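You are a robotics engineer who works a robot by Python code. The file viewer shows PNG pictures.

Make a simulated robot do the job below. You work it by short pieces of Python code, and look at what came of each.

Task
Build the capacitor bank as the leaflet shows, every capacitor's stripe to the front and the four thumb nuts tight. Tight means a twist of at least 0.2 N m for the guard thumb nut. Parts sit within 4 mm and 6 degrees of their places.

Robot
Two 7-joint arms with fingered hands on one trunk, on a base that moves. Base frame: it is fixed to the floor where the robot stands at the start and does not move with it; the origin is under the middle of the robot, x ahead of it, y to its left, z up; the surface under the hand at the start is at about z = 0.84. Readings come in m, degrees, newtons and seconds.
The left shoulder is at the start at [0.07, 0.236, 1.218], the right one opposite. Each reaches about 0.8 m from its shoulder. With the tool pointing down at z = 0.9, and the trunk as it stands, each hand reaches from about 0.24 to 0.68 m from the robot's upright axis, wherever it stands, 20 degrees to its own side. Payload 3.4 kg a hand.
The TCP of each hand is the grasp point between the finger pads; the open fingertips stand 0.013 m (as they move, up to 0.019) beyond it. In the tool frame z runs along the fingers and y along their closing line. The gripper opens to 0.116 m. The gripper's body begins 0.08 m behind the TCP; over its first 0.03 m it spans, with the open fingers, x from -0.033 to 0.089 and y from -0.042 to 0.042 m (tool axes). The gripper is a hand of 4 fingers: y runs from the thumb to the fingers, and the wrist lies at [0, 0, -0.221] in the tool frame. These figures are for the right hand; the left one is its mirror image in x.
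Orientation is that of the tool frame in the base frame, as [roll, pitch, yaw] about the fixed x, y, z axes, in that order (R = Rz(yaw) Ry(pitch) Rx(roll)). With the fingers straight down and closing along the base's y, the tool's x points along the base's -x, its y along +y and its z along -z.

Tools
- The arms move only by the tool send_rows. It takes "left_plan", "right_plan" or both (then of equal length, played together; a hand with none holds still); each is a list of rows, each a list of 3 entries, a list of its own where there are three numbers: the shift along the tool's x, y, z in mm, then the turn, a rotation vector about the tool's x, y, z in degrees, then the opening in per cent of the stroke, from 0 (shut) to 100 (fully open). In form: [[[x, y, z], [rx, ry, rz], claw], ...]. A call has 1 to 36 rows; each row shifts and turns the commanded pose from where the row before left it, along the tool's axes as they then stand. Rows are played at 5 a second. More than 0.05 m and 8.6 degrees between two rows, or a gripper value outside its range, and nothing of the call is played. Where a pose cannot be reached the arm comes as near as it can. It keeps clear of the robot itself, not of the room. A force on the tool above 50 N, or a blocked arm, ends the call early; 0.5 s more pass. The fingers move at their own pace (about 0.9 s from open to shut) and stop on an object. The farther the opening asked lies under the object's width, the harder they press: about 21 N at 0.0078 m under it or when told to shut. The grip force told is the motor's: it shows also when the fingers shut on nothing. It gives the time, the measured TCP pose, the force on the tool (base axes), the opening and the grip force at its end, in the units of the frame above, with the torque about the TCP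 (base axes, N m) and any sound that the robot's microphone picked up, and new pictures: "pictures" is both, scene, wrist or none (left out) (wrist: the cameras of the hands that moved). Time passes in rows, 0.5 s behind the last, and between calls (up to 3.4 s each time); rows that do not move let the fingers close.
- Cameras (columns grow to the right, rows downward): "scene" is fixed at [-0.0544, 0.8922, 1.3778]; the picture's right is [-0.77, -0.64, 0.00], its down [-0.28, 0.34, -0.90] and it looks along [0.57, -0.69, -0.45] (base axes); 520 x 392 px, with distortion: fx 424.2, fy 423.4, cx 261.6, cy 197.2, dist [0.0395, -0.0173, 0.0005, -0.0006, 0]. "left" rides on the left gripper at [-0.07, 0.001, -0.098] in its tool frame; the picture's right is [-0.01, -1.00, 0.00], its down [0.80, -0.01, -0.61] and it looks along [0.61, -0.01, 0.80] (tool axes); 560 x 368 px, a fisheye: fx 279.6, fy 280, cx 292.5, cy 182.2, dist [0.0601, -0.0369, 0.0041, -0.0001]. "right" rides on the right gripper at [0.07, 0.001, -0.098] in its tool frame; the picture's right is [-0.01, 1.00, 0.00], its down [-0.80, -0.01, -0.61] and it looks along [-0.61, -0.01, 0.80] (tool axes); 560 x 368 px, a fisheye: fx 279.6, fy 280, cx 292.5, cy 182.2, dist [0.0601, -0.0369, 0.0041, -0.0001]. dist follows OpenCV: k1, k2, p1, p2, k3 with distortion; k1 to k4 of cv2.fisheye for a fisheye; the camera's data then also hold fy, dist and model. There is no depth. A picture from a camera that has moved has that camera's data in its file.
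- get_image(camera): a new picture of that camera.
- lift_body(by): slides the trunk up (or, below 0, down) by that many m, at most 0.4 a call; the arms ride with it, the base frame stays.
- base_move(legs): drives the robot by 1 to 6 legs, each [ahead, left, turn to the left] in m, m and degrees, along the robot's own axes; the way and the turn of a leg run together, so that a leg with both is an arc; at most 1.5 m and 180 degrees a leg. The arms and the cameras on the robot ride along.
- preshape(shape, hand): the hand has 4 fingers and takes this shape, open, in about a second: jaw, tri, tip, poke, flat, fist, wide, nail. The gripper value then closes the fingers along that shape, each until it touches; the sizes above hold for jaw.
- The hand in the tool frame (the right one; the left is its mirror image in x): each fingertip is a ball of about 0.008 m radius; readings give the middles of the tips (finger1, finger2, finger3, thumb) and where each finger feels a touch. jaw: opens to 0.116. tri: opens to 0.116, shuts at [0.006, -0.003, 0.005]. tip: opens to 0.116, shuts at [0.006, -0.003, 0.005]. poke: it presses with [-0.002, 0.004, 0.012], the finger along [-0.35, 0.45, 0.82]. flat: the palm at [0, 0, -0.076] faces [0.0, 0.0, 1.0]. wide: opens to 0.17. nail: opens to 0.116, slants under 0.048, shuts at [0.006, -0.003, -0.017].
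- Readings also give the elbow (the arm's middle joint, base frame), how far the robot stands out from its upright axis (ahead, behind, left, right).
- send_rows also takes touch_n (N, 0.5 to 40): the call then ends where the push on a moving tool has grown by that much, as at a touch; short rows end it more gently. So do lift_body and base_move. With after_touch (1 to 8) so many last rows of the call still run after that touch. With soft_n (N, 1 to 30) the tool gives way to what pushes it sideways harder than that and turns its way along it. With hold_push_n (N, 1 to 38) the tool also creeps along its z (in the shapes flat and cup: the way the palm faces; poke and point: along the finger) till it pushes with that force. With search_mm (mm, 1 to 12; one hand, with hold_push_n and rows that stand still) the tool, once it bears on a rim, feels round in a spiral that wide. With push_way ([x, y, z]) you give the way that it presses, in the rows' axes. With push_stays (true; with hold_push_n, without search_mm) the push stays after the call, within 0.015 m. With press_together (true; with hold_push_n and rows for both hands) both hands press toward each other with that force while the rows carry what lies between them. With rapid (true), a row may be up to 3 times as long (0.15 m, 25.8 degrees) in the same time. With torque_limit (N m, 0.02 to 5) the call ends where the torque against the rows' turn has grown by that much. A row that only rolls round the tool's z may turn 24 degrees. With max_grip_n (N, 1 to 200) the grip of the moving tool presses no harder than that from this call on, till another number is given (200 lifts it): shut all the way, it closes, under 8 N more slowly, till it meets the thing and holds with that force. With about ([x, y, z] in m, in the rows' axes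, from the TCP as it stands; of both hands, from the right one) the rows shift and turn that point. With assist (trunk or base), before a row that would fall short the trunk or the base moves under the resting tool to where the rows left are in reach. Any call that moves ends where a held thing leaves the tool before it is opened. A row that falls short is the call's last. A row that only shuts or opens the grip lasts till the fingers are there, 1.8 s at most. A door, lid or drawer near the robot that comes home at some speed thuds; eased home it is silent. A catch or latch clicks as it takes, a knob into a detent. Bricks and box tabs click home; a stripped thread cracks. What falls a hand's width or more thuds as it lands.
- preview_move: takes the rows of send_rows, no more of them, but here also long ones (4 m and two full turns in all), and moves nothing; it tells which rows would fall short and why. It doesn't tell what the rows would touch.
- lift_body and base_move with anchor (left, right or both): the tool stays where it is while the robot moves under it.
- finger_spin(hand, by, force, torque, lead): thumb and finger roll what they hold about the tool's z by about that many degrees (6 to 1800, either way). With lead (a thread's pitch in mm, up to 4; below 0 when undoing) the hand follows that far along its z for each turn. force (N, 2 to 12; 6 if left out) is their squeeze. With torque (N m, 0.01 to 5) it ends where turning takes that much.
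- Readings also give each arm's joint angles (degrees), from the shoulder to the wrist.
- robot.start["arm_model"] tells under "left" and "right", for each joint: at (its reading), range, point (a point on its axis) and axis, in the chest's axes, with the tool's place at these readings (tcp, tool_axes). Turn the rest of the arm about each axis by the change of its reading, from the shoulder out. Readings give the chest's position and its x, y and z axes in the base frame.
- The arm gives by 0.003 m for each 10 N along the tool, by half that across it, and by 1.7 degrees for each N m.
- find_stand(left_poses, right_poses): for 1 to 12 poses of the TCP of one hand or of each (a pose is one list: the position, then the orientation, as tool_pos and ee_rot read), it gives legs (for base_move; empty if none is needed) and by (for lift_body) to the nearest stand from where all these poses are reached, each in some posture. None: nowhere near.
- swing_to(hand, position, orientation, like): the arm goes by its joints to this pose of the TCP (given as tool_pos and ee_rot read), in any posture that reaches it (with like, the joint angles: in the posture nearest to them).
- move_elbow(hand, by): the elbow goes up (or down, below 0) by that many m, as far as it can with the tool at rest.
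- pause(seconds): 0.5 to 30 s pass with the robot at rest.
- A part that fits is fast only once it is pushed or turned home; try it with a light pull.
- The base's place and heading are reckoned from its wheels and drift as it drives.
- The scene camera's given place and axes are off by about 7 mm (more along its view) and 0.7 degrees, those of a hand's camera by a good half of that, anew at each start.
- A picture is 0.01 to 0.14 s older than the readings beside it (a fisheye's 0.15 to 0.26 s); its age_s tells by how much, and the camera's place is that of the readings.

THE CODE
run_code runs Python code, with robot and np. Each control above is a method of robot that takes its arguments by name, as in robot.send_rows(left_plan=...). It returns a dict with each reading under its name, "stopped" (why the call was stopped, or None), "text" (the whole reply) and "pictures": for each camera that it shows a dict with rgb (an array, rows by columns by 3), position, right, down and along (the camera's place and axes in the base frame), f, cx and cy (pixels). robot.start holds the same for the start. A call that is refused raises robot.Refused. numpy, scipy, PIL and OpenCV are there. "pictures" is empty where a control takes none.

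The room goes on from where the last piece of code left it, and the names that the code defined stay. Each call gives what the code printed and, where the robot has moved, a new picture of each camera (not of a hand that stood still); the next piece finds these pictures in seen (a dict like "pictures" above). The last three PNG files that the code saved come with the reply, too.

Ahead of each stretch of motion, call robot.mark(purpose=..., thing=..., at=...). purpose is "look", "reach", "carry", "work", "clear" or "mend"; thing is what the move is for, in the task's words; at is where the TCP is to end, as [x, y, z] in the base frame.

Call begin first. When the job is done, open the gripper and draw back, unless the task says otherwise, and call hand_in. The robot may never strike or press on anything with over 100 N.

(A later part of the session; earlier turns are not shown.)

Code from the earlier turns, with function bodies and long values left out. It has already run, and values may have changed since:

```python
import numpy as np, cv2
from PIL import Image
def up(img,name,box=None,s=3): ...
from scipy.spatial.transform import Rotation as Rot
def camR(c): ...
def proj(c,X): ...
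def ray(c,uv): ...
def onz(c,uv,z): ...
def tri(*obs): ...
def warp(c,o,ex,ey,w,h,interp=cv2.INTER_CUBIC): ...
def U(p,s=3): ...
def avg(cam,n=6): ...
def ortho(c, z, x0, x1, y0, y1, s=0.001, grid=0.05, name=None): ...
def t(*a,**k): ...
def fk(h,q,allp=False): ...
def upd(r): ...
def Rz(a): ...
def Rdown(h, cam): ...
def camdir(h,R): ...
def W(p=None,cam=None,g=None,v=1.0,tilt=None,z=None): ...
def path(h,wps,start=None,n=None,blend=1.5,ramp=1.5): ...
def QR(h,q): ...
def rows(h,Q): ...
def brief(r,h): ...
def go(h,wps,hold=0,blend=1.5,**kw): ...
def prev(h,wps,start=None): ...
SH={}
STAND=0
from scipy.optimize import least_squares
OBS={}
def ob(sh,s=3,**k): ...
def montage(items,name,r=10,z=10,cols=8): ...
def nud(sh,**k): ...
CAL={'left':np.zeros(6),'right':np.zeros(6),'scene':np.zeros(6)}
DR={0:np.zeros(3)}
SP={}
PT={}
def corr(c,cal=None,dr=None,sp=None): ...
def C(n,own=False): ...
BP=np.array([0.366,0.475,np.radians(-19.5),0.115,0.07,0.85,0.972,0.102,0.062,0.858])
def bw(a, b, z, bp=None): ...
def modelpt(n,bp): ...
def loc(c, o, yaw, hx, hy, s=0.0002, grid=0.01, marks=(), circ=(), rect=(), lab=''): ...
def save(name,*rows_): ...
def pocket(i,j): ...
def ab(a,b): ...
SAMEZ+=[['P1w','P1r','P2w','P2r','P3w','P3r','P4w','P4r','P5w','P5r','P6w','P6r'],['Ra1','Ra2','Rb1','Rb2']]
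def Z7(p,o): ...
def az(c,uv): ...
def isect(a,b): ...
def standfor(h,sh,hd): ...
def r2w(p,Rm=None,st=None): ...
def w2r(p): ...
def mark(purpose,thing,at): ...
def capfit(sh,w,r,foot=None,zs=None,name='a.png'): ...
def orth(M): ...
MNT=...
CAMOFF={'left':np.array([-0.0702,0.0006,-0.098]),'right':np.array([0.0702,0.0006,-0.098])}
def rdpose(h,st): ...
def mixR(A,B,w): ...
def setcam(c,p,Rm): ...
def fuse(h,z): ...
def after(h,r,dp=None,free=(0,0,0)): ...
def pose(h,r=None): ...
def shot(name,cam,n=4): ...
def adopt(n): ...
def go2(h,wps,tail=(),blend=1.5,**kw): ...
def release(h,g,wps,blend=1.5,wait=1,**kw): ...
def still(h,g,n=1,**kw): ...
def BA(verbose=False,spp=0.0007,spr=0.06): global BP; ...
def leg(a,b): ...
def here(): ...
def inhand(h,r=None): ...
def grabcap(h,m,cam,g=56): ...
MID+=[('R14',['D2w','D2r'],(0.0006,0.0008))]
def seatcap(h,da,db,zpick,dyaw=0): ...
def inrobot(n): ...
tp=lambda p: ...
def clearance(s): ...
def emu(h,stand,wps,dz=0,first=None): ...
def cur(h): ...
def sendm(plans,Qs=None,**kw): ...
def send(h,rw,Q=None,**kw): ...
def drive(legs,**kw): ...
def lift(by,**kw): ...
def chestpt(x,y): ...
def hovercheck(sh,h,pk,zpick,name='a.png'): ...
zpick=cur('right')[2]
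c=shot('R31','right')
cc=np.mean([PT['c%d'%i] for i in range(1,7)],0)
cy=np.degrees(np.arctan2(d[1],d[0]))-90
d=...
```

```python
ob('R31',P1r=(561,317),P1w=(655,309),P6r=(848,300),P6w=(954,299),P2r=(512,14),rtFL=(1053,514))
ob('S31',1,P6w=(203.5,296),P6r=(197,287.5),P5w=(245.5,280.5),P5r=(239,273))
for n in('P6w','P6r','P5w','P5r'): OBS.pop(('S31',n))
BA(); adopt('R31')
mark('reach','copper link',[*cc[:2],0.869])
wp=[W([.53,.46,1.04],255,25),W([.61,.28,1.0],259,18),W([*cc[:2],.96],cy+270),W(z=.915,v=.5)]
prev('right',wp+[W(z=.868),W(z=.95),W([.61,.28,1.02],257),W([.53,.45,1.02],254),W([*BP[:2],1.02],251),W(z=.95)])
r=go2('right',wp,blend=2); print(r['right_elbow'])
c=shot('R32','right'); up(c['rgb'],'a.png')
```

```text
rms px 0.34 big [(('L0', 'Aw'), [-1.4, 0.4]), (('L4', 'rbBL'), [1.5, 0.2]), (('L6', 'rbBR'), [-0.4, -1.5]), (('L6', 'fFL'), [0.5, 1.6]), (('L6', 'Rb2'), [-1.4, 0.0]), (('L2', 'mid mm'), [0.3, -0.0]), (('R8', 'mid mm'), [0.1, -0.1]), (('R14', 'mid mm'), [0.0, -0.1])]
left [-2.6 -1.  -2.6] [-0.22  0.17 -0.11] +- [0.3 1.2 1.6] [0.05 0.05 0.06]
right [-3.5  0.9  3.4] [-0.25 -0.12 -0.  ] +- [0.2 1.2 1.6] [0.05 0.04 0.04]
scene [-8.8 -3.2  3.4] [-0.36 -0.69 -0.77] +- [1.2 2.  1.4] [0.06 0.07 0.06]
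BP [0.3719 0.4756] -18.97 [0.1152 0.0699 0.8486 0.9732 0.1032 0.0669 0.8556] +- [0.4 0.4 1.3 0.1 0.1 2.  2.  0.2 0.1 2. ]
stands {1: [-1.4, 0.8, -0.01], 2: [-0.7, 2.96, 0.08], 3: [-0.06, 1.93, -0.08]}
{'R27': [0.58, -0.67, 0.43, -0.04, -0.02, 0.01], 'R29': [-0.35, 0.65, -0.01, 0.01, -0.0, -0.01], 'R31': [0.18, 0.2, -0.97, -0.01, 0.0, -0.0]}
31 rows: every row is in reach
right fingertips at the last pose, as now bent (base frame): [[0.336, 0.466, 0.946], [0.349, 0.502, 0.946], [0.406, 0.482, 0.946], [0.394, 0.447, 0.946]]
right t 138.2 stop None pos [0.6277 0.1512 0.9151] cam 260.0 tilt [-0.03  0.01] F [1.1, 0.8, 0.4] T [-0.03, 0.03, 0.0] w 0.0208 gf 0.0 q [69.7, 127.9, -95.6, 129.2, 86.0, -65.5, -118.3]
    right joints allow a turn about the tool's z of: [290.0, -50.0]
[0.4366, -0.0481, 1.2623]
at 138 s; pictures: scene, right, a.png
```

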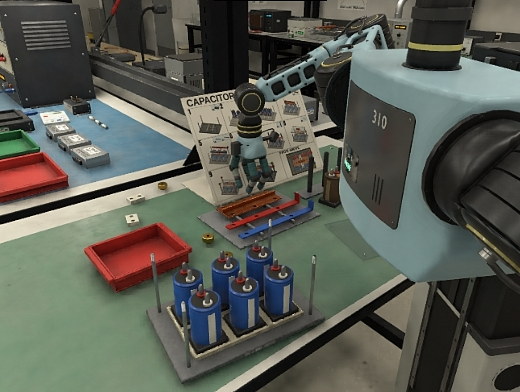

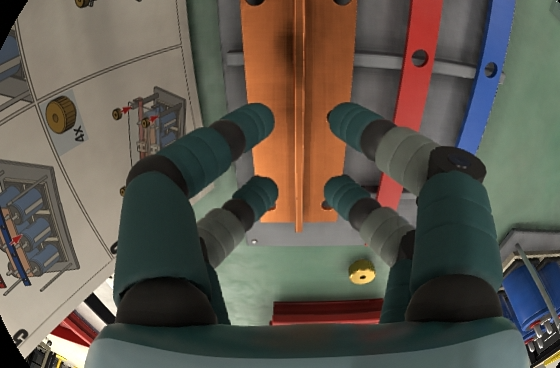

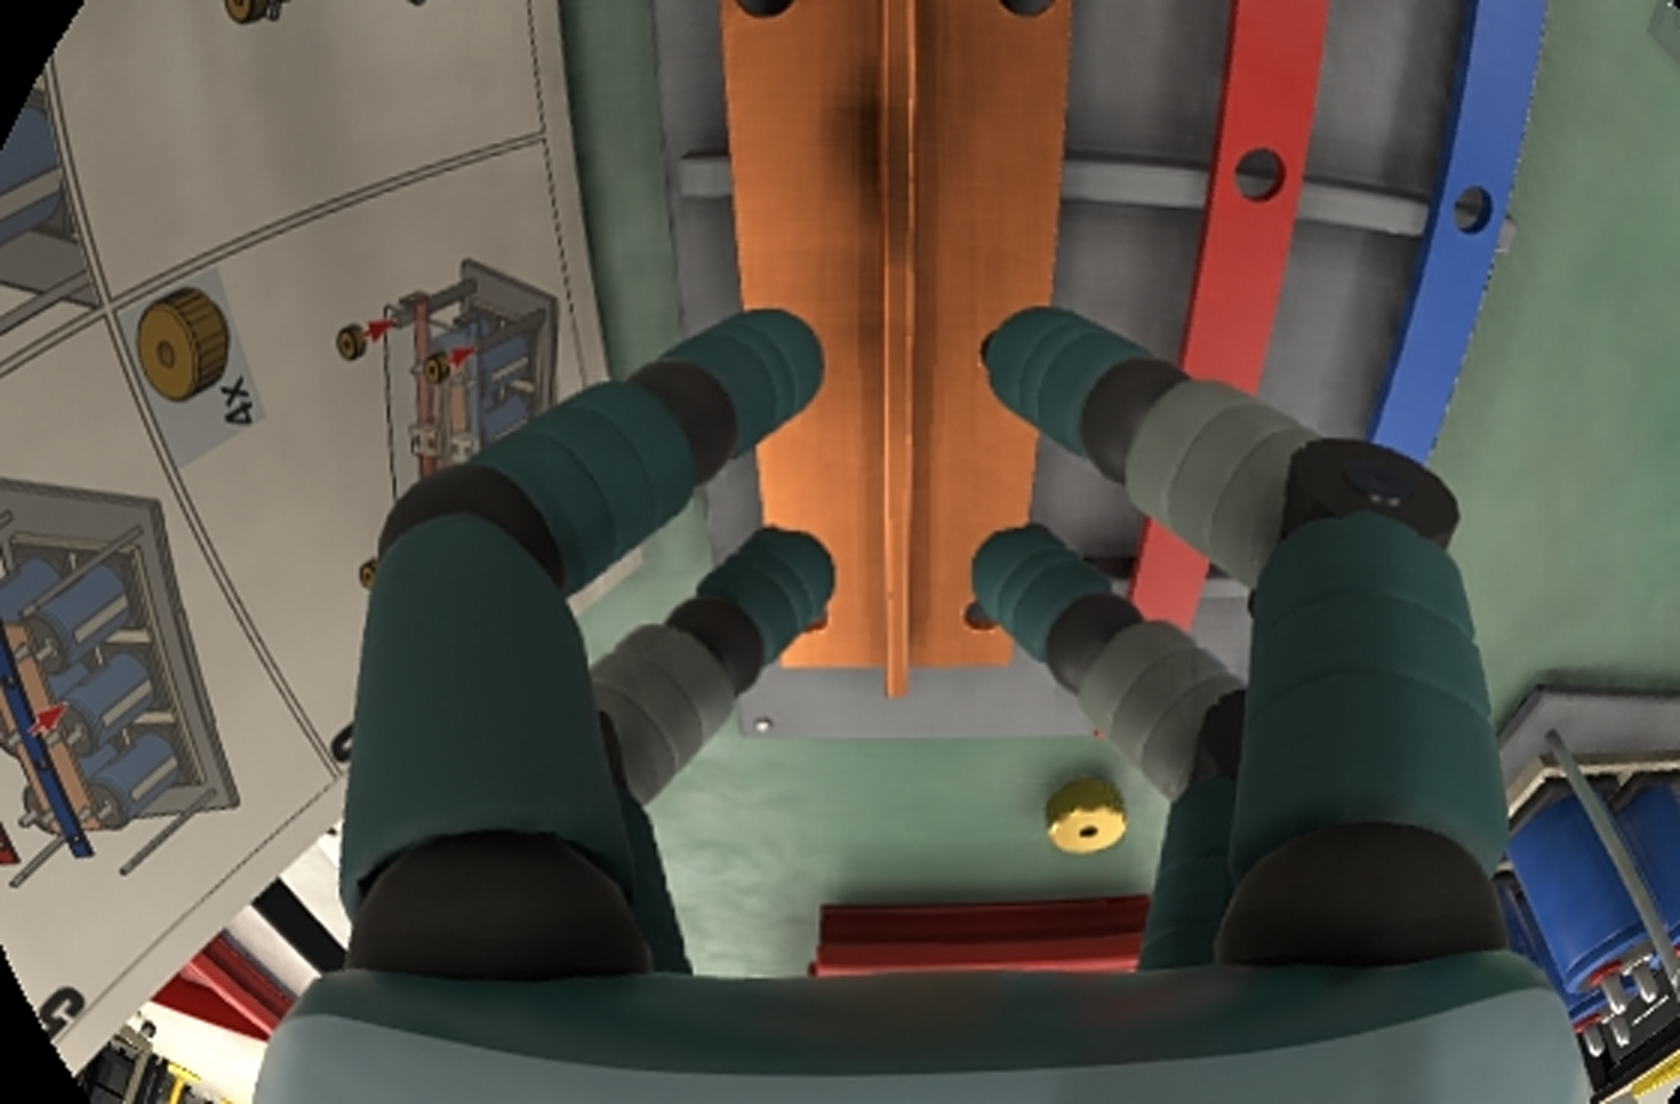

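```python
ob('R32',r1=(1259,174),b1=(1472,210),n2=(1088,831),rbBR=(1553,737))
BA(); adopt('R32')
cc=np.mean([PT['c%d'%i] for i in range(1,7)],0); print(cc,cur('right'))
hl=[(a*.022,b*.07,.00525) for a in(-1,1) for b in(-1,0,1)]
save('a.png',loc(C('R32',1),cc,cy,.04,.105,0.00014,circ=hl),loc(C('R32',1),cc+[0,0,.010],cy,.02,.105,0.00014))
```

```text
rms px 0.34 big [(('L0', 'Aw'), [-1.4, 0.4]), (('L4', 'rbBL'), [1.6, 0.3]), (('L6', 'rbBR'), [-0.4, -1.5]), (('L6', 'fFL'), [0.5, 1.6]), (('L6', 'Rb2'), [-1.4, 0.0]), (('L2', 'mid mm'), [0.4, -0.0]), (('R8', 'mid mm'), [0.2, -0.1]), (('R14', 'mid mm'), [0.1, -0.0])]
left [-2.6 -1.  -2.5] [-0.22  0.17 -0.11] +- [0.3 1.2 1.6] [0.05 0.05 0.06]
right [-3.5  0.9  3.4] [-0.23 -0.11 -0.01] +- [0.2 1.2 1.6] [0.05 0.04 0.04]
scene [-8.8 -3.3  3.8] [-0.37 -0.69 -0.77] +- [1.2 2.  1.4] [0.06 0.07 0.06]
BP [0.3719 0.4756] -18.97 [0.1151 0.0699 0.8488 0.9733 0.1031 0.0668 0.8557] +- [0.4 0.4 1.3 0.1 0.1 2.  2.  0.2 0.1 2. ]
stands {1: [-1.33, 0.86, -0.02], 2: [-0.7, 2.98, 0.08], 3: [-0.34, 1.98, -0.14]}
{'R29': [-0.23, 0.8, 0.07, 0.01, -0.01, -0.0], 'R31': [0.3, 0.36, -0.94, -0.0, -0.0, 0.0], 'R32': [-0.58, -0.83, -0.44, -0.05, -0.01, -0.01]}
[0.62779481 0.15120345 0.85593428] [ 6.27176888e-01  1.49696805e-01  9.14243638e-01  2.59906719e+02
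 -2.97929684e-02  5.63464969e-03  1.80000000e+01]
at 138 s; pictures: a.png
```

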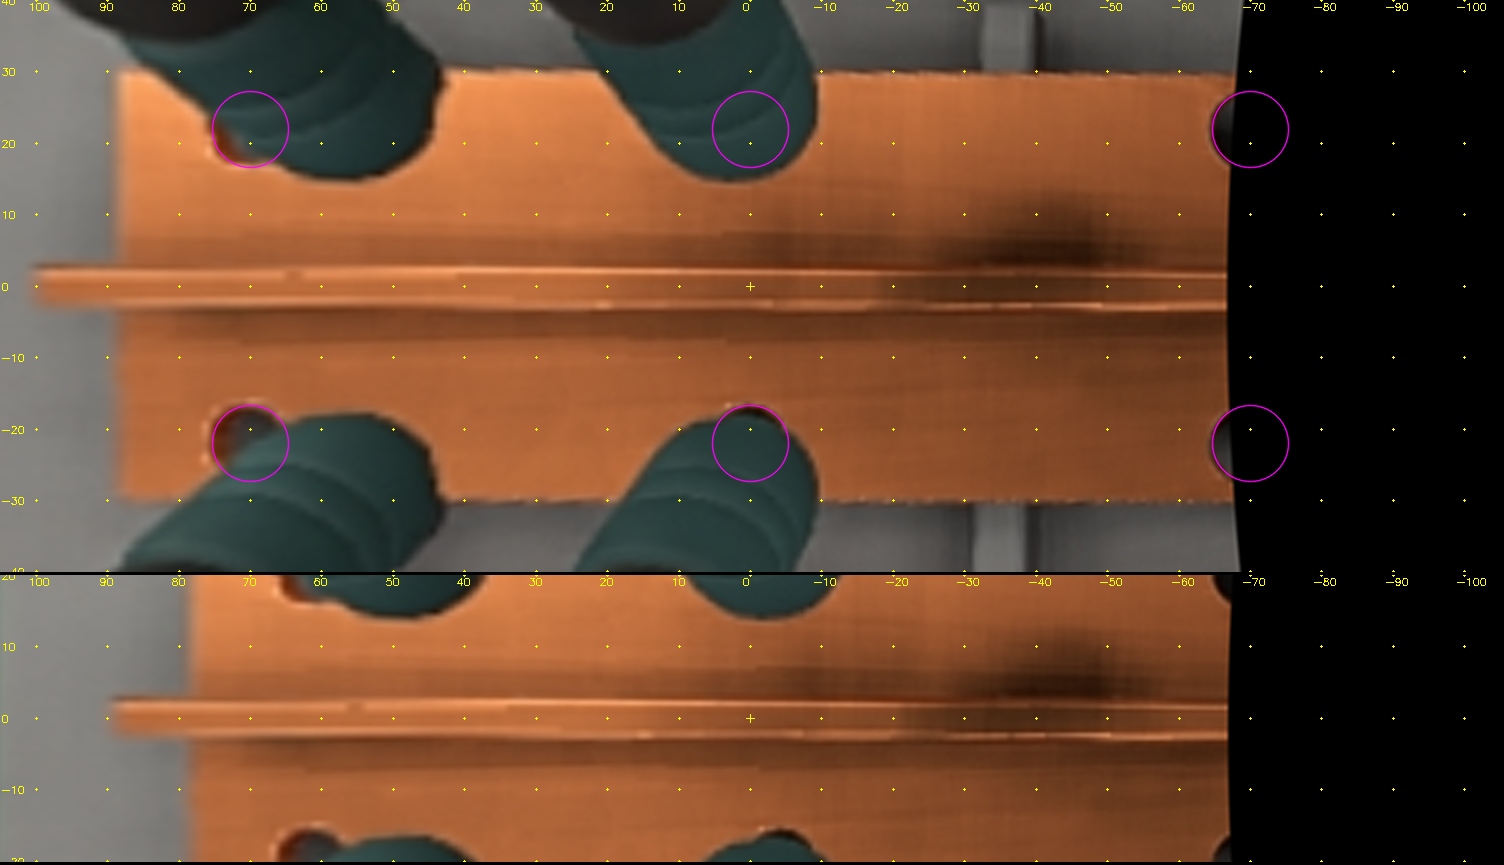

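```python
r=go2('right',[W([*cc[:2],.885],cy+270,13,v=.3),W(z=.864,v=.06)],touch_n=2,blend=1)
zt_=cur('right')[2]; print('touch z',zt_,r.get('right_touch'))
assert zt_<0.873
r=still('right',0,2,max_grip_n=22); print(r['right_fingertips'])
c=shot('R33','right'); up(c['rgb'],'a.png')
```

```text
right t 141.1 stop stopped in row 9 (right hand): the force on the tool changed by as much as was asked; the commanded pose now lies on the row's line, as far along as the tool got pos [0.6276 0.1514 0.8734] cam 259.9 tilt [-0.03 -0.02] F [-0.5, 0.6, 1.4] T [-0.04, -0.03, -0.03] w 0.0149 gf 0.1 q [70.4, 122.6, -104.1, 125.6, 80.1, -59.1, -115.4]
    right_touch: [-, -, -, [0.018, -0.0176, 0.0147]] | right joints allow a turn about the tool's z of: [290.0, -50.0] | stopped in row 9 (right hand): the force on the tool changed by as much as was asked; the commanded pose now lies on the row's line, as far along as the tool got
touch z 0.87339999238524 [None, None, None, [0.018, -0.0176, 0.0147]]
Traceback (most recent call last):
  File "code60", line 4, in <module>
    assert zt_<0.873
           ^^^^^^^^^
AssertionError
at 141 s; pictures: scene, right
```

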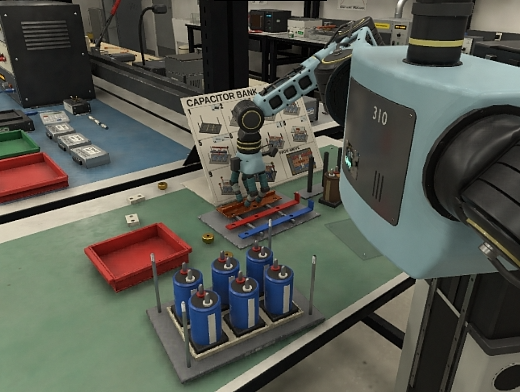

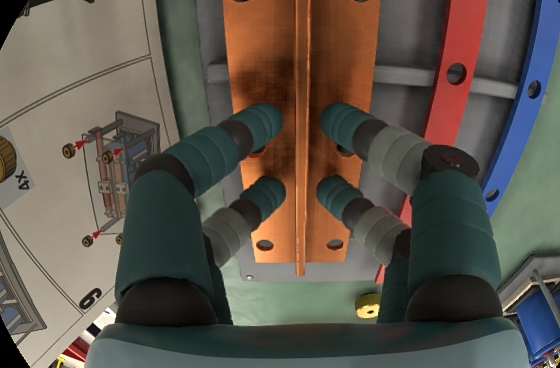

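```python
print(r['right_fingertips'], r['right_tool_pos'])
c=shot('R33','right'); print(cur('right'))
ob('R33',1,c3=(335,243.5),c6=(264.5,244.5),r1=(457,73),b1=(534.5,89))
montage([(SH['R33'],OBS[('R33',n)],n,proj(C('R33'),PT[n])) for n in('c3','c6','r1','b1')],'b.png',cols=4,r=14)
up(c['rgb'],'a.png',(180,60,420,300),5)
```

```text
[[0.0186, 0.0143, 0.003], [-0.0187, 0.016, 0.004], [-0.0188, -0.0155, 0.0038], [0.0183, -0.0151, 0.0053]] [0.6274, 0.1515, 0.8734]
[ 6.27770700e-01  1.51433067e-01  8.73641431e-01  2.59944403e+02
 -3.49719430e-02 -2.39996908e-02  1.30000000e+01]
at 141 s; pictures: b.png, a.png
```

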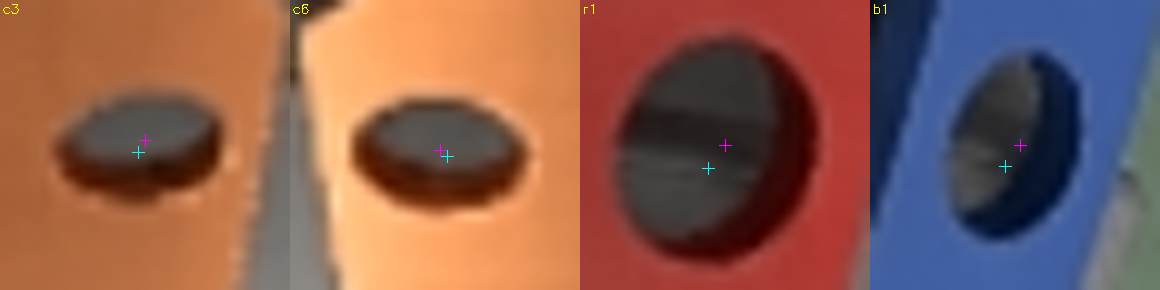

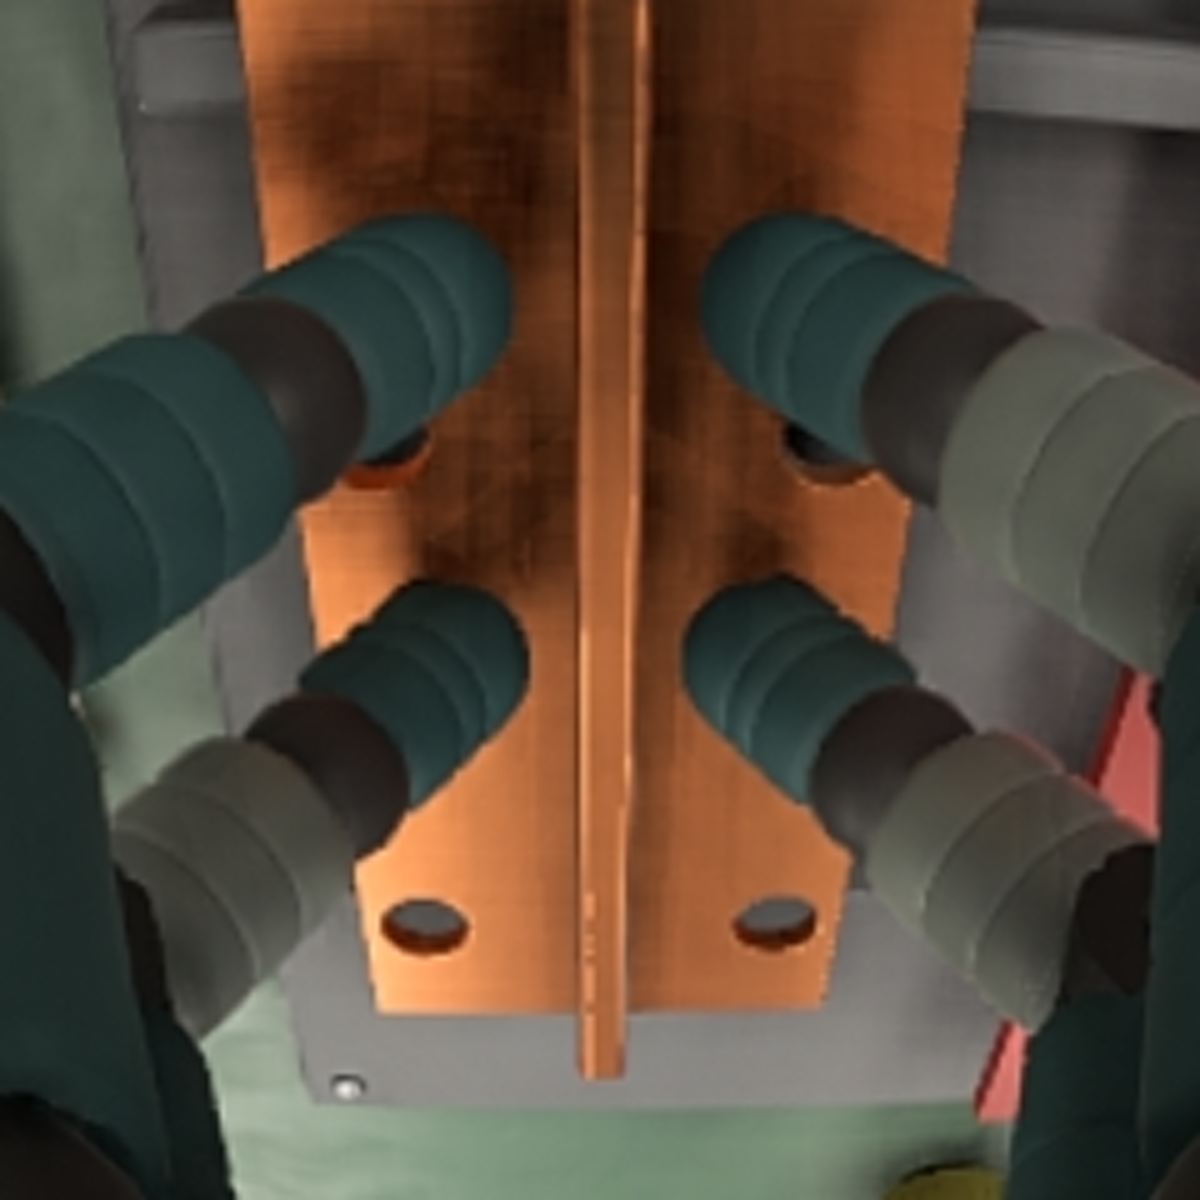

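```python
r=send('right',[[[0,0,1.5],[0,0,0],13.],[[0,0,0],[0,0,0],0.],[[0,0,0],[0,0,0],0.],[[0,0,0],[0,0,0],0.]],max_grip_n=25); print(r['right_fingertips'])
c=shot('R34','right'); up(c['rgb'],'a.png',(180,0,420,300),4)
```

```text
right t 142.7 stop None pos [0.6278 0.1515 0.8731] cam 260.0 tilt [-0.02 -0.02] F [1.0, -2.0, 2.0] T [0.0, 0.04, 0.06] w 0.0021 gf 21.3 q [70.4, 122.4, -104.2, 125.4, 80.2, -59.0, -115.6]
    right_mean force: [1.78, -1.39, 3.93] | right_touch: [[0.019, 0.0038, 0.0039], [-0.0187, 0.0039, 0.0053], [-0.0188, -0.0029, 0.0035], [0.0188, -0.0029, 0.0036]] | right joints allow a turn about the tool's z of: [290.0, -50.0]
[[0.0198, 0.0081, 0.0046], [-0.0189, 0.0082, 0.0042], [-0.0186, -0.0073, 0.0043], [0.0188, -0.0064, 0.0047]]
at 143 s; pictures: scene, right, a.png
```

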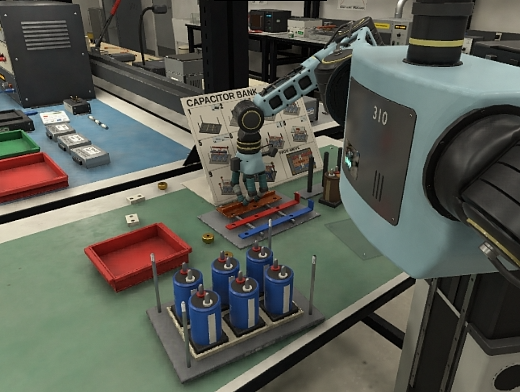

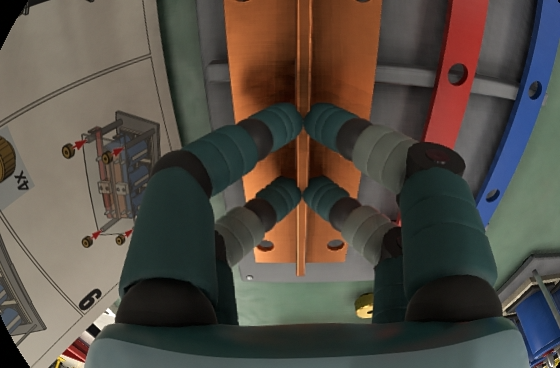

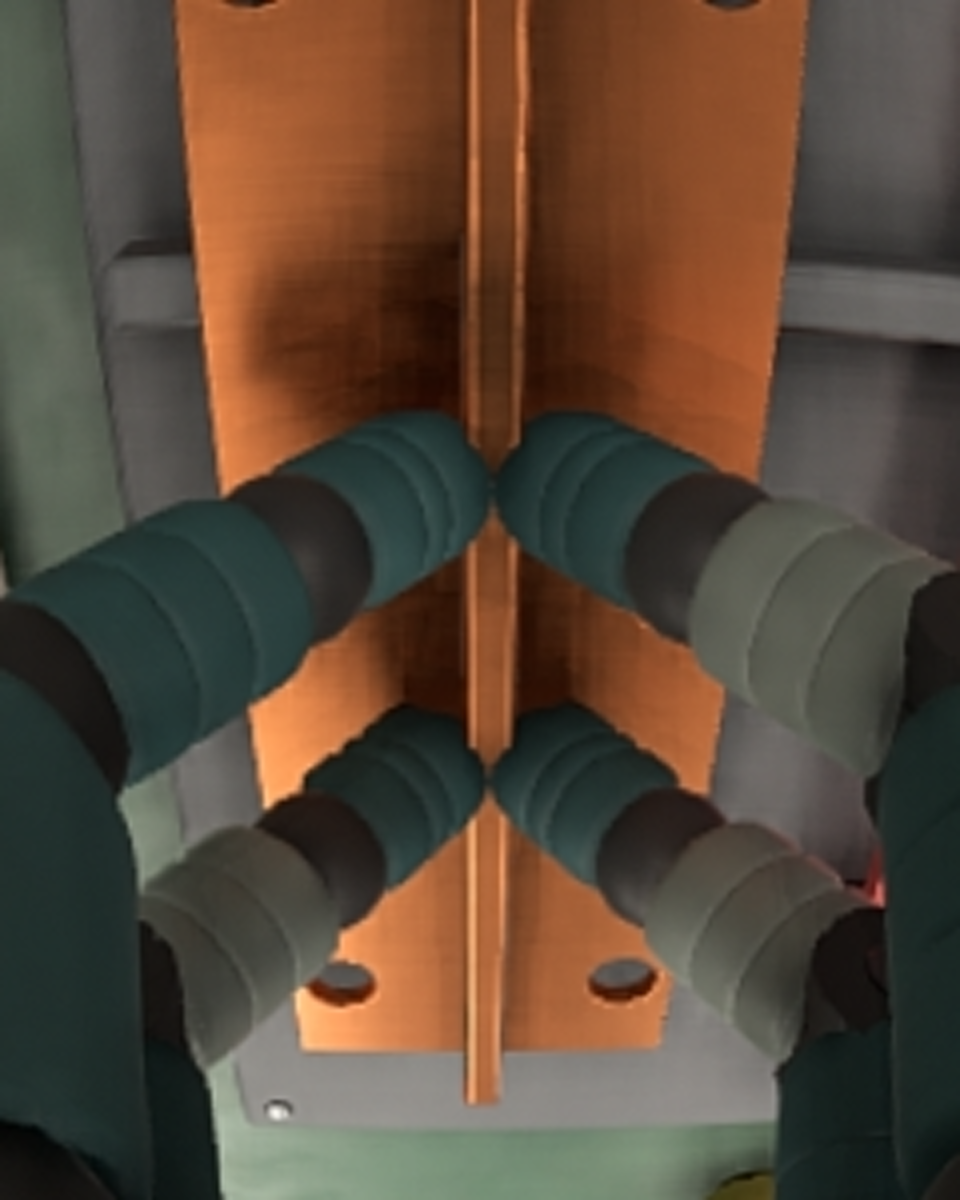

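```python
zpick=cur('right')[2]
mark('carry','copper link to the inner studs',[*BP[:2],0.955])
r=go2('right',[W(z=zpick+.02,v=.12)],tail=[0,0],blend=1); print(r['right_fingertips'])
c=shot('R35','right'); save('a.png',[cv2.resize(SH[n]['rgb'][0:300,200:400],None,fx=4,fy=4,interpolation=cv2.INTER_CUBIC) for n in('R34','R35')])
```

```text
right t 144.2 stop None pos [0.6279 0.1515 0.8928] cam 259.9 tilt [-0. -0.] F [-0.3, -0.4, -4.4] T [-0.03, 0.03, -0.03] w 0.0022 gf 20.8 q [70.3, 125.0, -100.7, 127.3, 82.4, -62.0, -116.7]
    right_mean force: [-0.11, -0.36, -4.25] | right_touch: [[0.0198, 0.0038, 0.0037], [-0.0186, 0.0031, 0.0046], [-0.0185, -0.003, 0.0039], [0.019, -0.0022, 0.0041]] | right joints allow a turn about the tool's z of: [290.0, -50.0]
[[0.0198, 0.0081, 0.0046], [-0.0189, 0.0082, 0.0042], [-0.0186, -0.0073, 0.0043], [0.0188, -0.0064, 0.0047]]
at 144 s; pictures: scene, right, a.png
```

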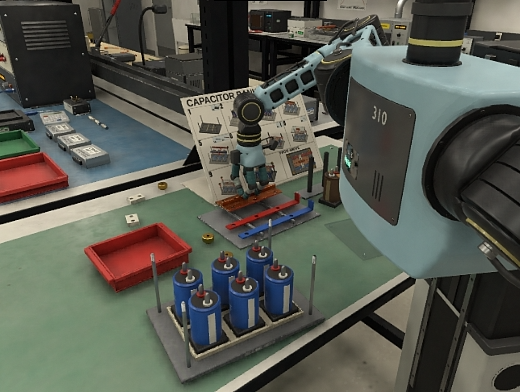

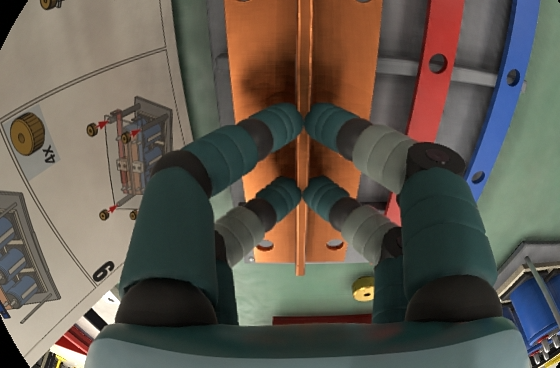

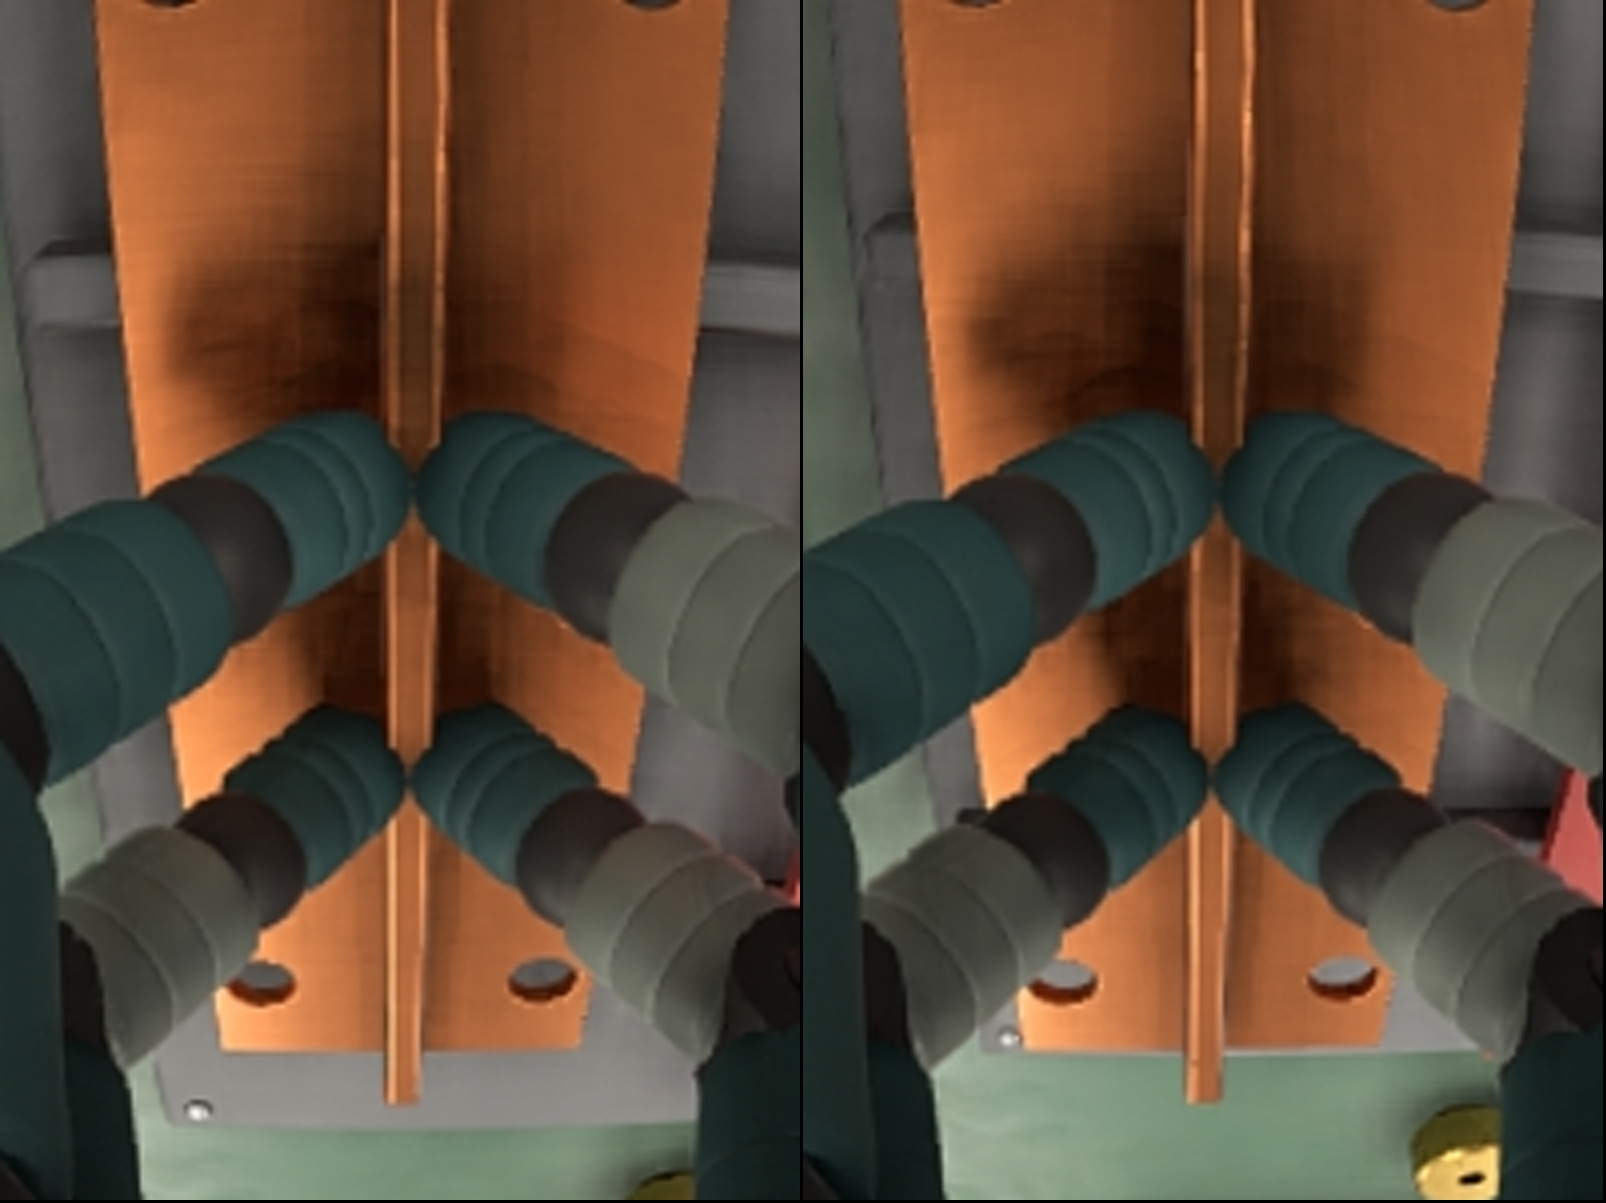

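```python
nud('R33',c3=(-.5,.8),c6=(0,.3),r1=(-.8,.5),b1=(-.6,.1))
import inspect
ZPRI={'c2':(0.8587,0.0005)}
_ls=least_squares
def BA(verbose=False,spp=0.0007,spr=0.06):
    global BP
    from collections import Counter
    cnt=Counter(n for s,n in OBS); midn=[n for s,ns,_ in MID for n in ns]
    names=[n for n in cnt if (cnt[n]>1 or n in midn) and modelpt(n,BP) is None]
    for n in names:
        if n not in PT:
            o=[(C(s),uv) for (s,m),uv in OBS.items() if m==n]; PT[n]=tri(*o)[0] if len(o)>1 else onz(*o[0],0.94)
    shots=sorted({s for s,n in OBS}); hs=[s for s in shots if SH[s]['cam']!='scene']; sts=[k for k in DR if k!=0 and any(SH[s]['stand']==k for s in hs)]
    x0=np.r_[CAL['left'],CAL['right'],CAL['scene'],BP,np.ravel([DR[k] for k in sts]),np.ravel([SP.get(s,np.zeros(6)) for s in hs]),np.ravel([PT[n] for n in names])]
    use={s:[n for (ss,n) in OBS if ss==s and (n in names or modelpt(n,BP) is not None)] for s in shots}
    UV={s:np.array([OBS[(s,n)] for n in use[s]]) for s in shots}; mp={n for n in cnt if modelpt(n,BP) is not None}
    def unpack(x):
        cal={'left':x[:6],'right':x[6:12],'scene':x[12:18]}; bp=x[18:28]; i=28
        dr={0:np.zeros(3)}
        for k in sts: dr[k]=x[i:i+3]; i+=3
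        sp={}
        for s in hs: sp[s]=x[i:i+6]; i+=6
        return cal,bp,dr,sp,dict(zip(names,x[i:].reshape(-1,3)))
    def f(x,det=False):
        cal,bp,dr,sp,pt=unpack(x); res=[]; d={}; cs={}
        for n in mp: pt[n]=modelpt(n,bp)
        for s in shots:
            c=cs[s]=corr(SH[s],cal[SH[s]['cam']],dr.get(SH[s]['stand']),sp.get(s))
            if not use[s]: continue
            e=proj(c,[pt[n] for n in use[s]])-UV[s]
            if det:
                for n,ee in zip(use[s],e): d[(s,n)]=ee
            e=e.ravel()/0.45; res.append(np.sign(e)*np.sqrt(8*(np.sqrt(1+e*e/4)-1)))
        for s,ns,xy in MID:
            h=SH[s]['cam']; c=cs[s]; Rc=camR(c)@Rot.from_rotvec(cal[h][3:]).as_matrix().T; Rt=Rc@MNT[h].T; tp=c['position']-Rc@cal[h][:3]-Rt@CAMOFF[h]
            e=(np.mean([pt[n] for n in ns],0)-tp-Rt@np.r_[xy,0.004])[:2]; res.append(e/0.0004)
        if det: return d
        for k in('left','right'): res+=[cal[k][:3]/0.003,cal[k][3:]/np.radians(0.3)]
        res+=[cal['scene'][:3]/np.array([.005,.005,.01]),cal['scene'][3:]/np.radians(0.6)]
        for s in hs: res+=[sp[s][:3]/spp,sp[s][3:]/np.radians(spr)]
        for k in sts: res+=[dr[k]/np.array([.03,.03,.05])]
        for n,(z,sg) in ZPRI.items(): res.append([(pt[n][2]-z)/sg])
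        for g in SAMEZ:
            z=np.array([pt[n][2] for n in g if n in pt])
            if len(z)>1: res.append((z-z.mean())/0.0002)
        return np.concatenate(res)
    f0=f(x0); I=np.eye(len(x0)); J0=np.stack([f(x0+1e-5*I[i])-f0 for i in range(len(x0))],1)
    sol=least_squares(f,x0,x_scale=0.001,jac_sparsity=(J0!=0),tr_solver='lsmr',tr_options=dict(atol=1e-10,btol=1e-10,maxiter=3000),max_nfev=20)
    cal,BP,dr,sp,pt=unpack(sol.x); CAL.update(cal); DR.update(dr); SP.update(sp); PT.update(pt)
    d=f(sol.x,True); last=[s for s in SH if s in shots][-3:]
    print('rms px',np.sqrt(np.mean(np.array(list(d.values()))**2)).round(2),'big',[(k,v.round(1).tolist()) for k,v in d.items() if np.abs(v).max()>1.0 and k[0] in last])
    print('right',(CAL['right'][:3]*1000).round(1),np.degrees(CAL['right'][3:]).round(2),'BP',BP[:2].round(4),np.degrees(BP[2]).round(2),BP[3:].round(4),'stand',np.r_[DR[STAND][:2]*1000,np.degrees(DR[STAND][2])].round(2))
    print({s:np.r_[SP[s][:3]*1000,np.degrees(SP[s][3:])].round(2).tolist() for s in last if s in SP})
    if verbose: print({n:PT[n].round(4).tolist() for n in names})
BA(True)
def tobase(p): return np.r_[Rz(-np.degrees(BP[2]))[:2,:2]@(np.array(p[:2])-BP[:2])*1000,p[2]*1000].round(1)
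for n in sorted(PT):
    if n[0]=='P': print(n,tobase(PT[n]))
def toolpose(n):
    c=SH[n]; sp=SP.get(n,np.zeros(6)); Rm=Rot.from_rotvec(sp[3:]).as_matrix()@c['tR']; return r2w(c['position']+sp[:3]-Rm@CAMOFF[c['cam']],Rm,st=c['stand'])
cc=np.mean([PT['c%d'%i] for i in range(1,7)],0); p33,R33=toolpose('R33'); lk=R33.T@(cc-p33); print('link in hand',lk*1000,camdir('right',R33)%360-270,cy)
yaw=np.degrees(BP[2]); cam=yaw+270; tg=BP[:2]-(Rdown('right',cam)@lk)[:2]
r=go2('right',[W([.622,.17,.97],v=.5),W([.60,.29,1.015],257,v=.7),W([.52,.44,1.015],254,v=.7),W([*tg,1.015],cam,v=.7),W(z=.979,v=.3)],blend=2.5)
c=shot('R36','right'); up(c['rgb'],'a.png')
```

```text
rms px 0.34 big [(('R32', 'rbBR'), [-1.0, -0.5])]
right [-3.5  2.5  1.5] [-0.23 -0.11 -0.01] BP [0.3719 0.4756] -18.97 [0.1151 0.0699 0.8513 0.9757 0.1031 0.0668 0.8582] stand [-0.32  2.09 -0.13]
{'R31': [0.31, 0.24, -0.93, -0.0, -0.0, 0.0], 'R32': [-0.63, -1.07, -0.42, -0.05, -0.01, -0.01], 'R33': [0.04, 0.78, -0.33, 0.01, 0.0, -0.01]}
{'Aw': [0.4226, 0.1884, 0.9432], 'Ar': [0.4198, 0.2124, 0.9431], 'b1': [0.5019, 0.1347, 0.8587], 'b2': [0.5149, 0.2038, 0.8589], 'b3': [0.5281, 0.2725, 0.8589], 'r2': [0.5661, 0.194, 0.8589], 'r3': [0.5794, 0.2628, 0.8588], 'c2': [0.6064, 0.155, 0.8585], 'c3': [0.6185, 0.2243, 0.8585], 'c5': [0.6493, 0.1472, 0.8585], 'c6': [0.6617, 0.2165, 0.8585], 'scr1': [0.4729, 0.0617, 0.8453], 'trayNL': [0.5127, 0.3105, 0.8424], 'gh': [0.4137, 0.0879, 0.8437], 'sp1': [0.5631, -0.0347, 0.9509], 'sp2': [0.5523, -0.0941, 0.9509], 'sp3': [0.5407, -0.1529, 0.9509], 'scr3': [0.5073, -0.2408, 0.8454], 'leafL': [0.7062, 0.2027, 0.8424], 'r1': [0.5531, 0.1248, 0.859], 'c1': [0.5942, 0.0859, 0.8585], 'c4': [0.6368, 0.0783, 0.8585], 'n1': [0.5068, 0.3604, 0.8555], 'n2': [0.5934, 0.3337, 0.8556], 'n3': [0.1764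, -0.1738, 0.8555], 'P1w': [0.4156, 0.5343, 0.9559], 'P1r': [0.4384, 0.5272, 0.956], 'Ra1': [0.7943, 0.4003, 0.8493], 'Ra2': [0.8157, 0.3898, 0.8492], 'n4': [0.9049, 0.2237, 0.8555], 'sp4': [0.5297, -0.2115, 0.9509], 'Rb1': [0.9004, 0.3322, 0.8492], 'Rb2': [0.8975, 0.3086, 0.8492], 'Cw': [0.3051, -0.2047, 0.9431], 'Cr': [0.2815, -0.2109, 0.9431], 'A2w': [0.4226, 0.1894, 0.9432], 'A2r': [0.4201, 0.2134, 0.9432], 'C2r': [0.2814, -0.2101, 0.9431], 'C2w': [0.3046, -0.2045, 0.9432], 'Dw': [0.6407, -0.3032, 0.9431], 'Dr': [0.6583, -0.2868, 0.943], 'P2w': [0.3925, 0.4678, 0.956], 'P2r': [0.4152, 0.4598, 0.9559], 'D2w': [0.6408, -0.3019, 0.9431], 'D2r': [0.6588, -0.2858, 0.9431], 'P4w': [0.3046, 0.4243, 0.9559], 'P4r': [0.3276, 0.4166, 0.9558], 'P3w': [0.3693, 0.4023, 0.9559], 'P3r': [0.392, 0.3946, 0.9559]}
P1r [ 46.2  70.4 956. ]
P1w [ 22.3  69.7 955.9]
P2r [ 4.620e+01 -8.000e-01  9.559e+02]
P2w [ 2.20e+01 -7.00e-01  9.56e+02]
P3r [ 45.4 -70.1 955.9]
P3w [ 21.4 -70.2 955.9]
P4r [-22.7 -70.2 955.8]
P4w [-46.9 -70.4 955.9]
link in hand [ 1.14888924 -0.16572281 14.80935241] -10.152970706724659 -10.022008648003492
right t 150.2 stop None pos [0.3718 0.4768 0.9797] cam 251.1 tilt [ 0.08 -0.03] F [0.5, -0.1, -5.0] T [-0.01, 0.01, 0.0] w 0.0022 gf 20.9 q [76.0, 39.7, -81.3, 136.6, 82.1, -97.4, -15.5]
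    right_touch: [[0.0194, 0.0045, 0.0036], [-0.0184, 0.0022, 0.0034], [-0.0191, -0.0026, 0.0032], [0.0186, -0.0018, 0.0039]] | right joints allow a turn about the tool's z of: [190.0, -150.0]
at 150 s; pictures: scene, right, a.png
```

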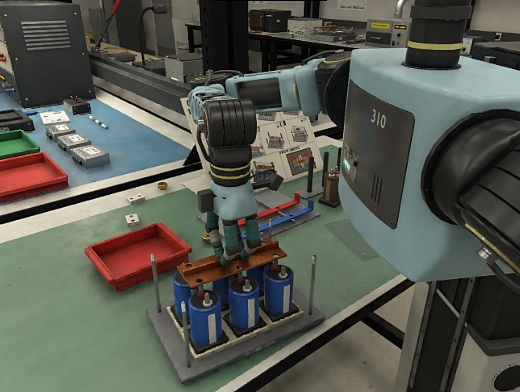

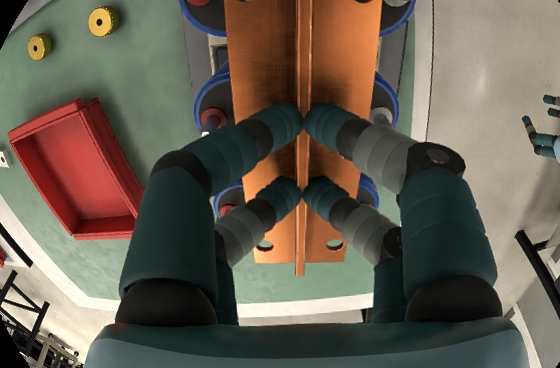

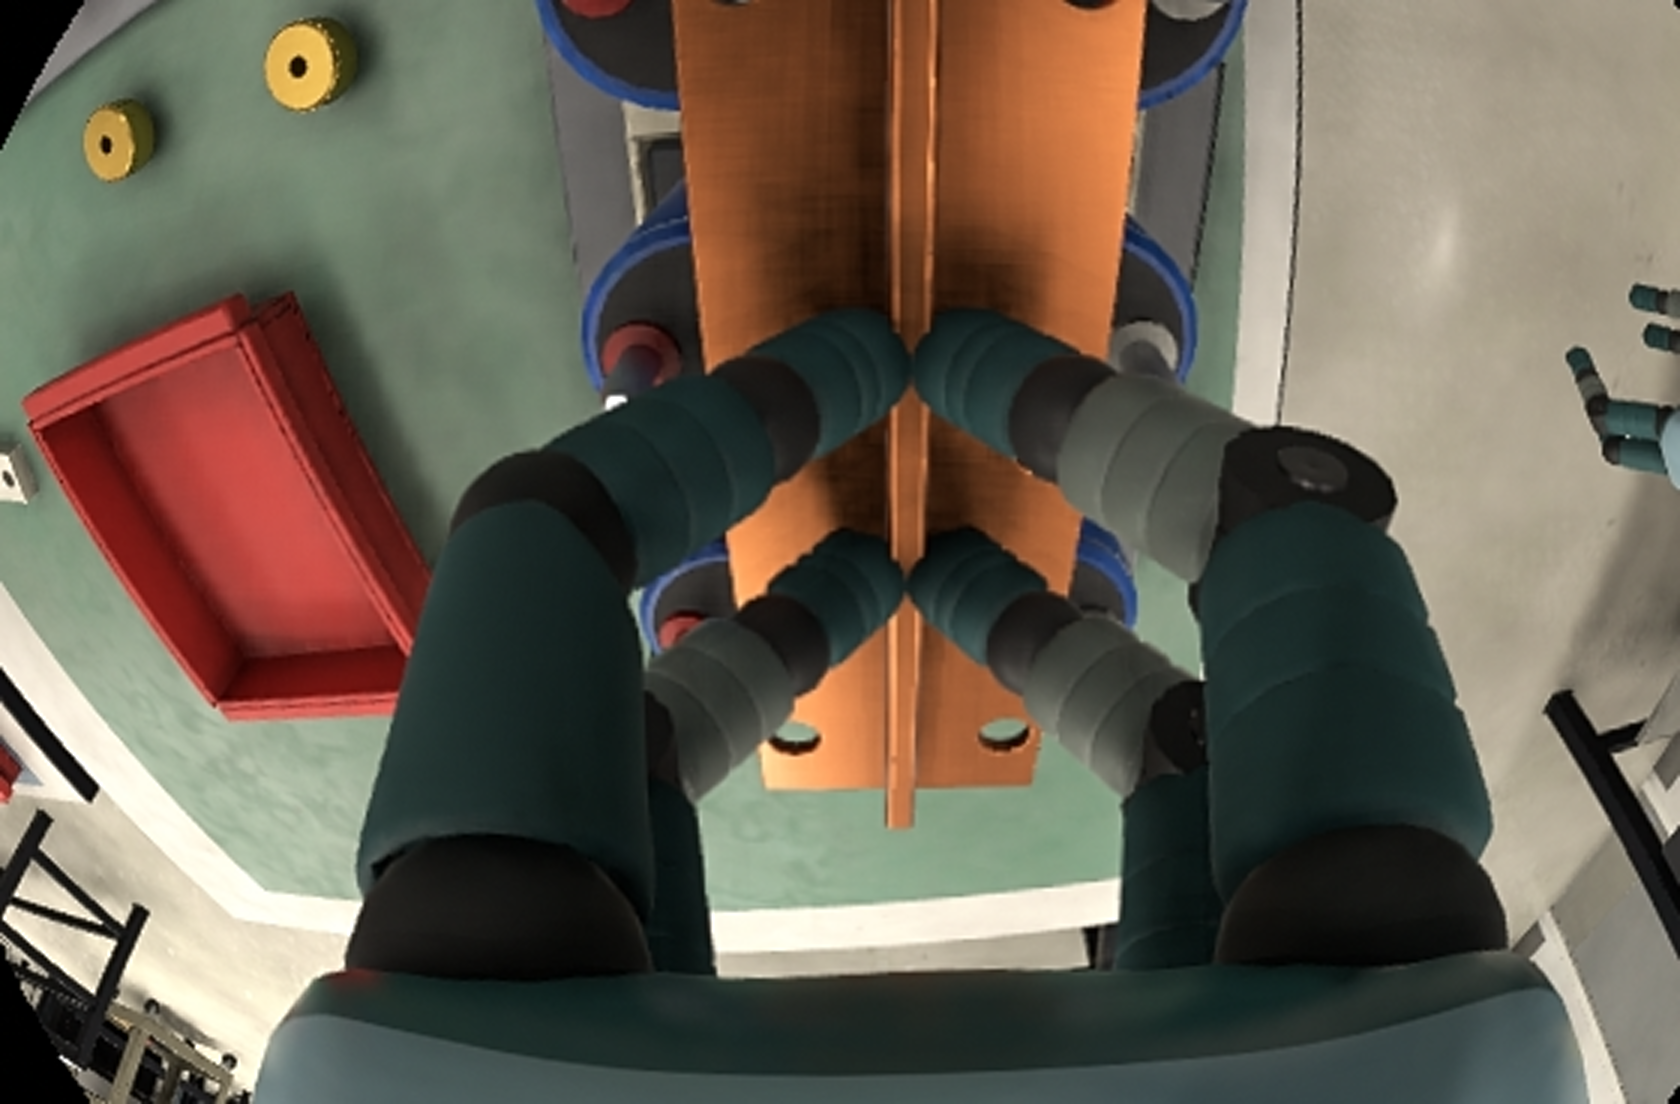

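```python
ob('R36',n1=(298,67),n2=(106,145),P2r=(617,404))
BA(); adopt('R36'); s=shot('S36','scene',6)
ZS=0.9431; ZST=0.9559
yaw=np.degrees(BP[2]); zl=cur('right')[2]-0.0148
hl=[(a*.022,b*.07,.00525) for a in(-1,1) for b in(-1,0,1)]
save('a.png',loc(C('R36',1),[*BP[:2],zl],yaw,.04,.105,0.00014,circ=hl,rect=[(0,0,.030,.088)]),loc(C('R36',1),[*BP[:2],ZST-.020],yaw,.065,.105,0.00014,circ=[(a*.034,b*.07,.0242) for a in(-1,1) for b in(-1,0,1)]))
im=cv2.resize(s['rgb'][235:315,165:305],None,fx=10,fy=10,interpolation=cv2.INTER_CUBIC)
for a in(-1,1):
    for b in(-1,0,1):
        u=proj(C('S36'),bw(a*.022,b*.07,zl)); cv2.drawMarker(im,(int((u[0]-165+.5)*10),int((u[1]-235+.5)*10)),(0,255,255),cv2.MARKER_CROSS,15,1)
Image.fromarray(im).save('b.png')
```

```text
rms px 0.34 big [(('R32', 'rbBR'), [-1.0, -0.5])]
right [-3.5  2.5  1.5] [-0.22 -0.11 -0.01] BP [0.3719 0.4756] -18.97 [0.1151 0.0699 0.8513 0.9757 0.1031 0.0668 0.8581] stand [-0.51  2.34 -0.15]
{'R32': [-0.48, -1.15, -0.46, -0.05, -0.02, -0.01], 'R33': [0.21, 0.69, -0.34, 0.0, 0.0, -0.01], 'R36': [-0.64, 1.19, 0.31, 0.02, 0.03, -0.01]}
at 150 s; pictures: a.png, b.png
```

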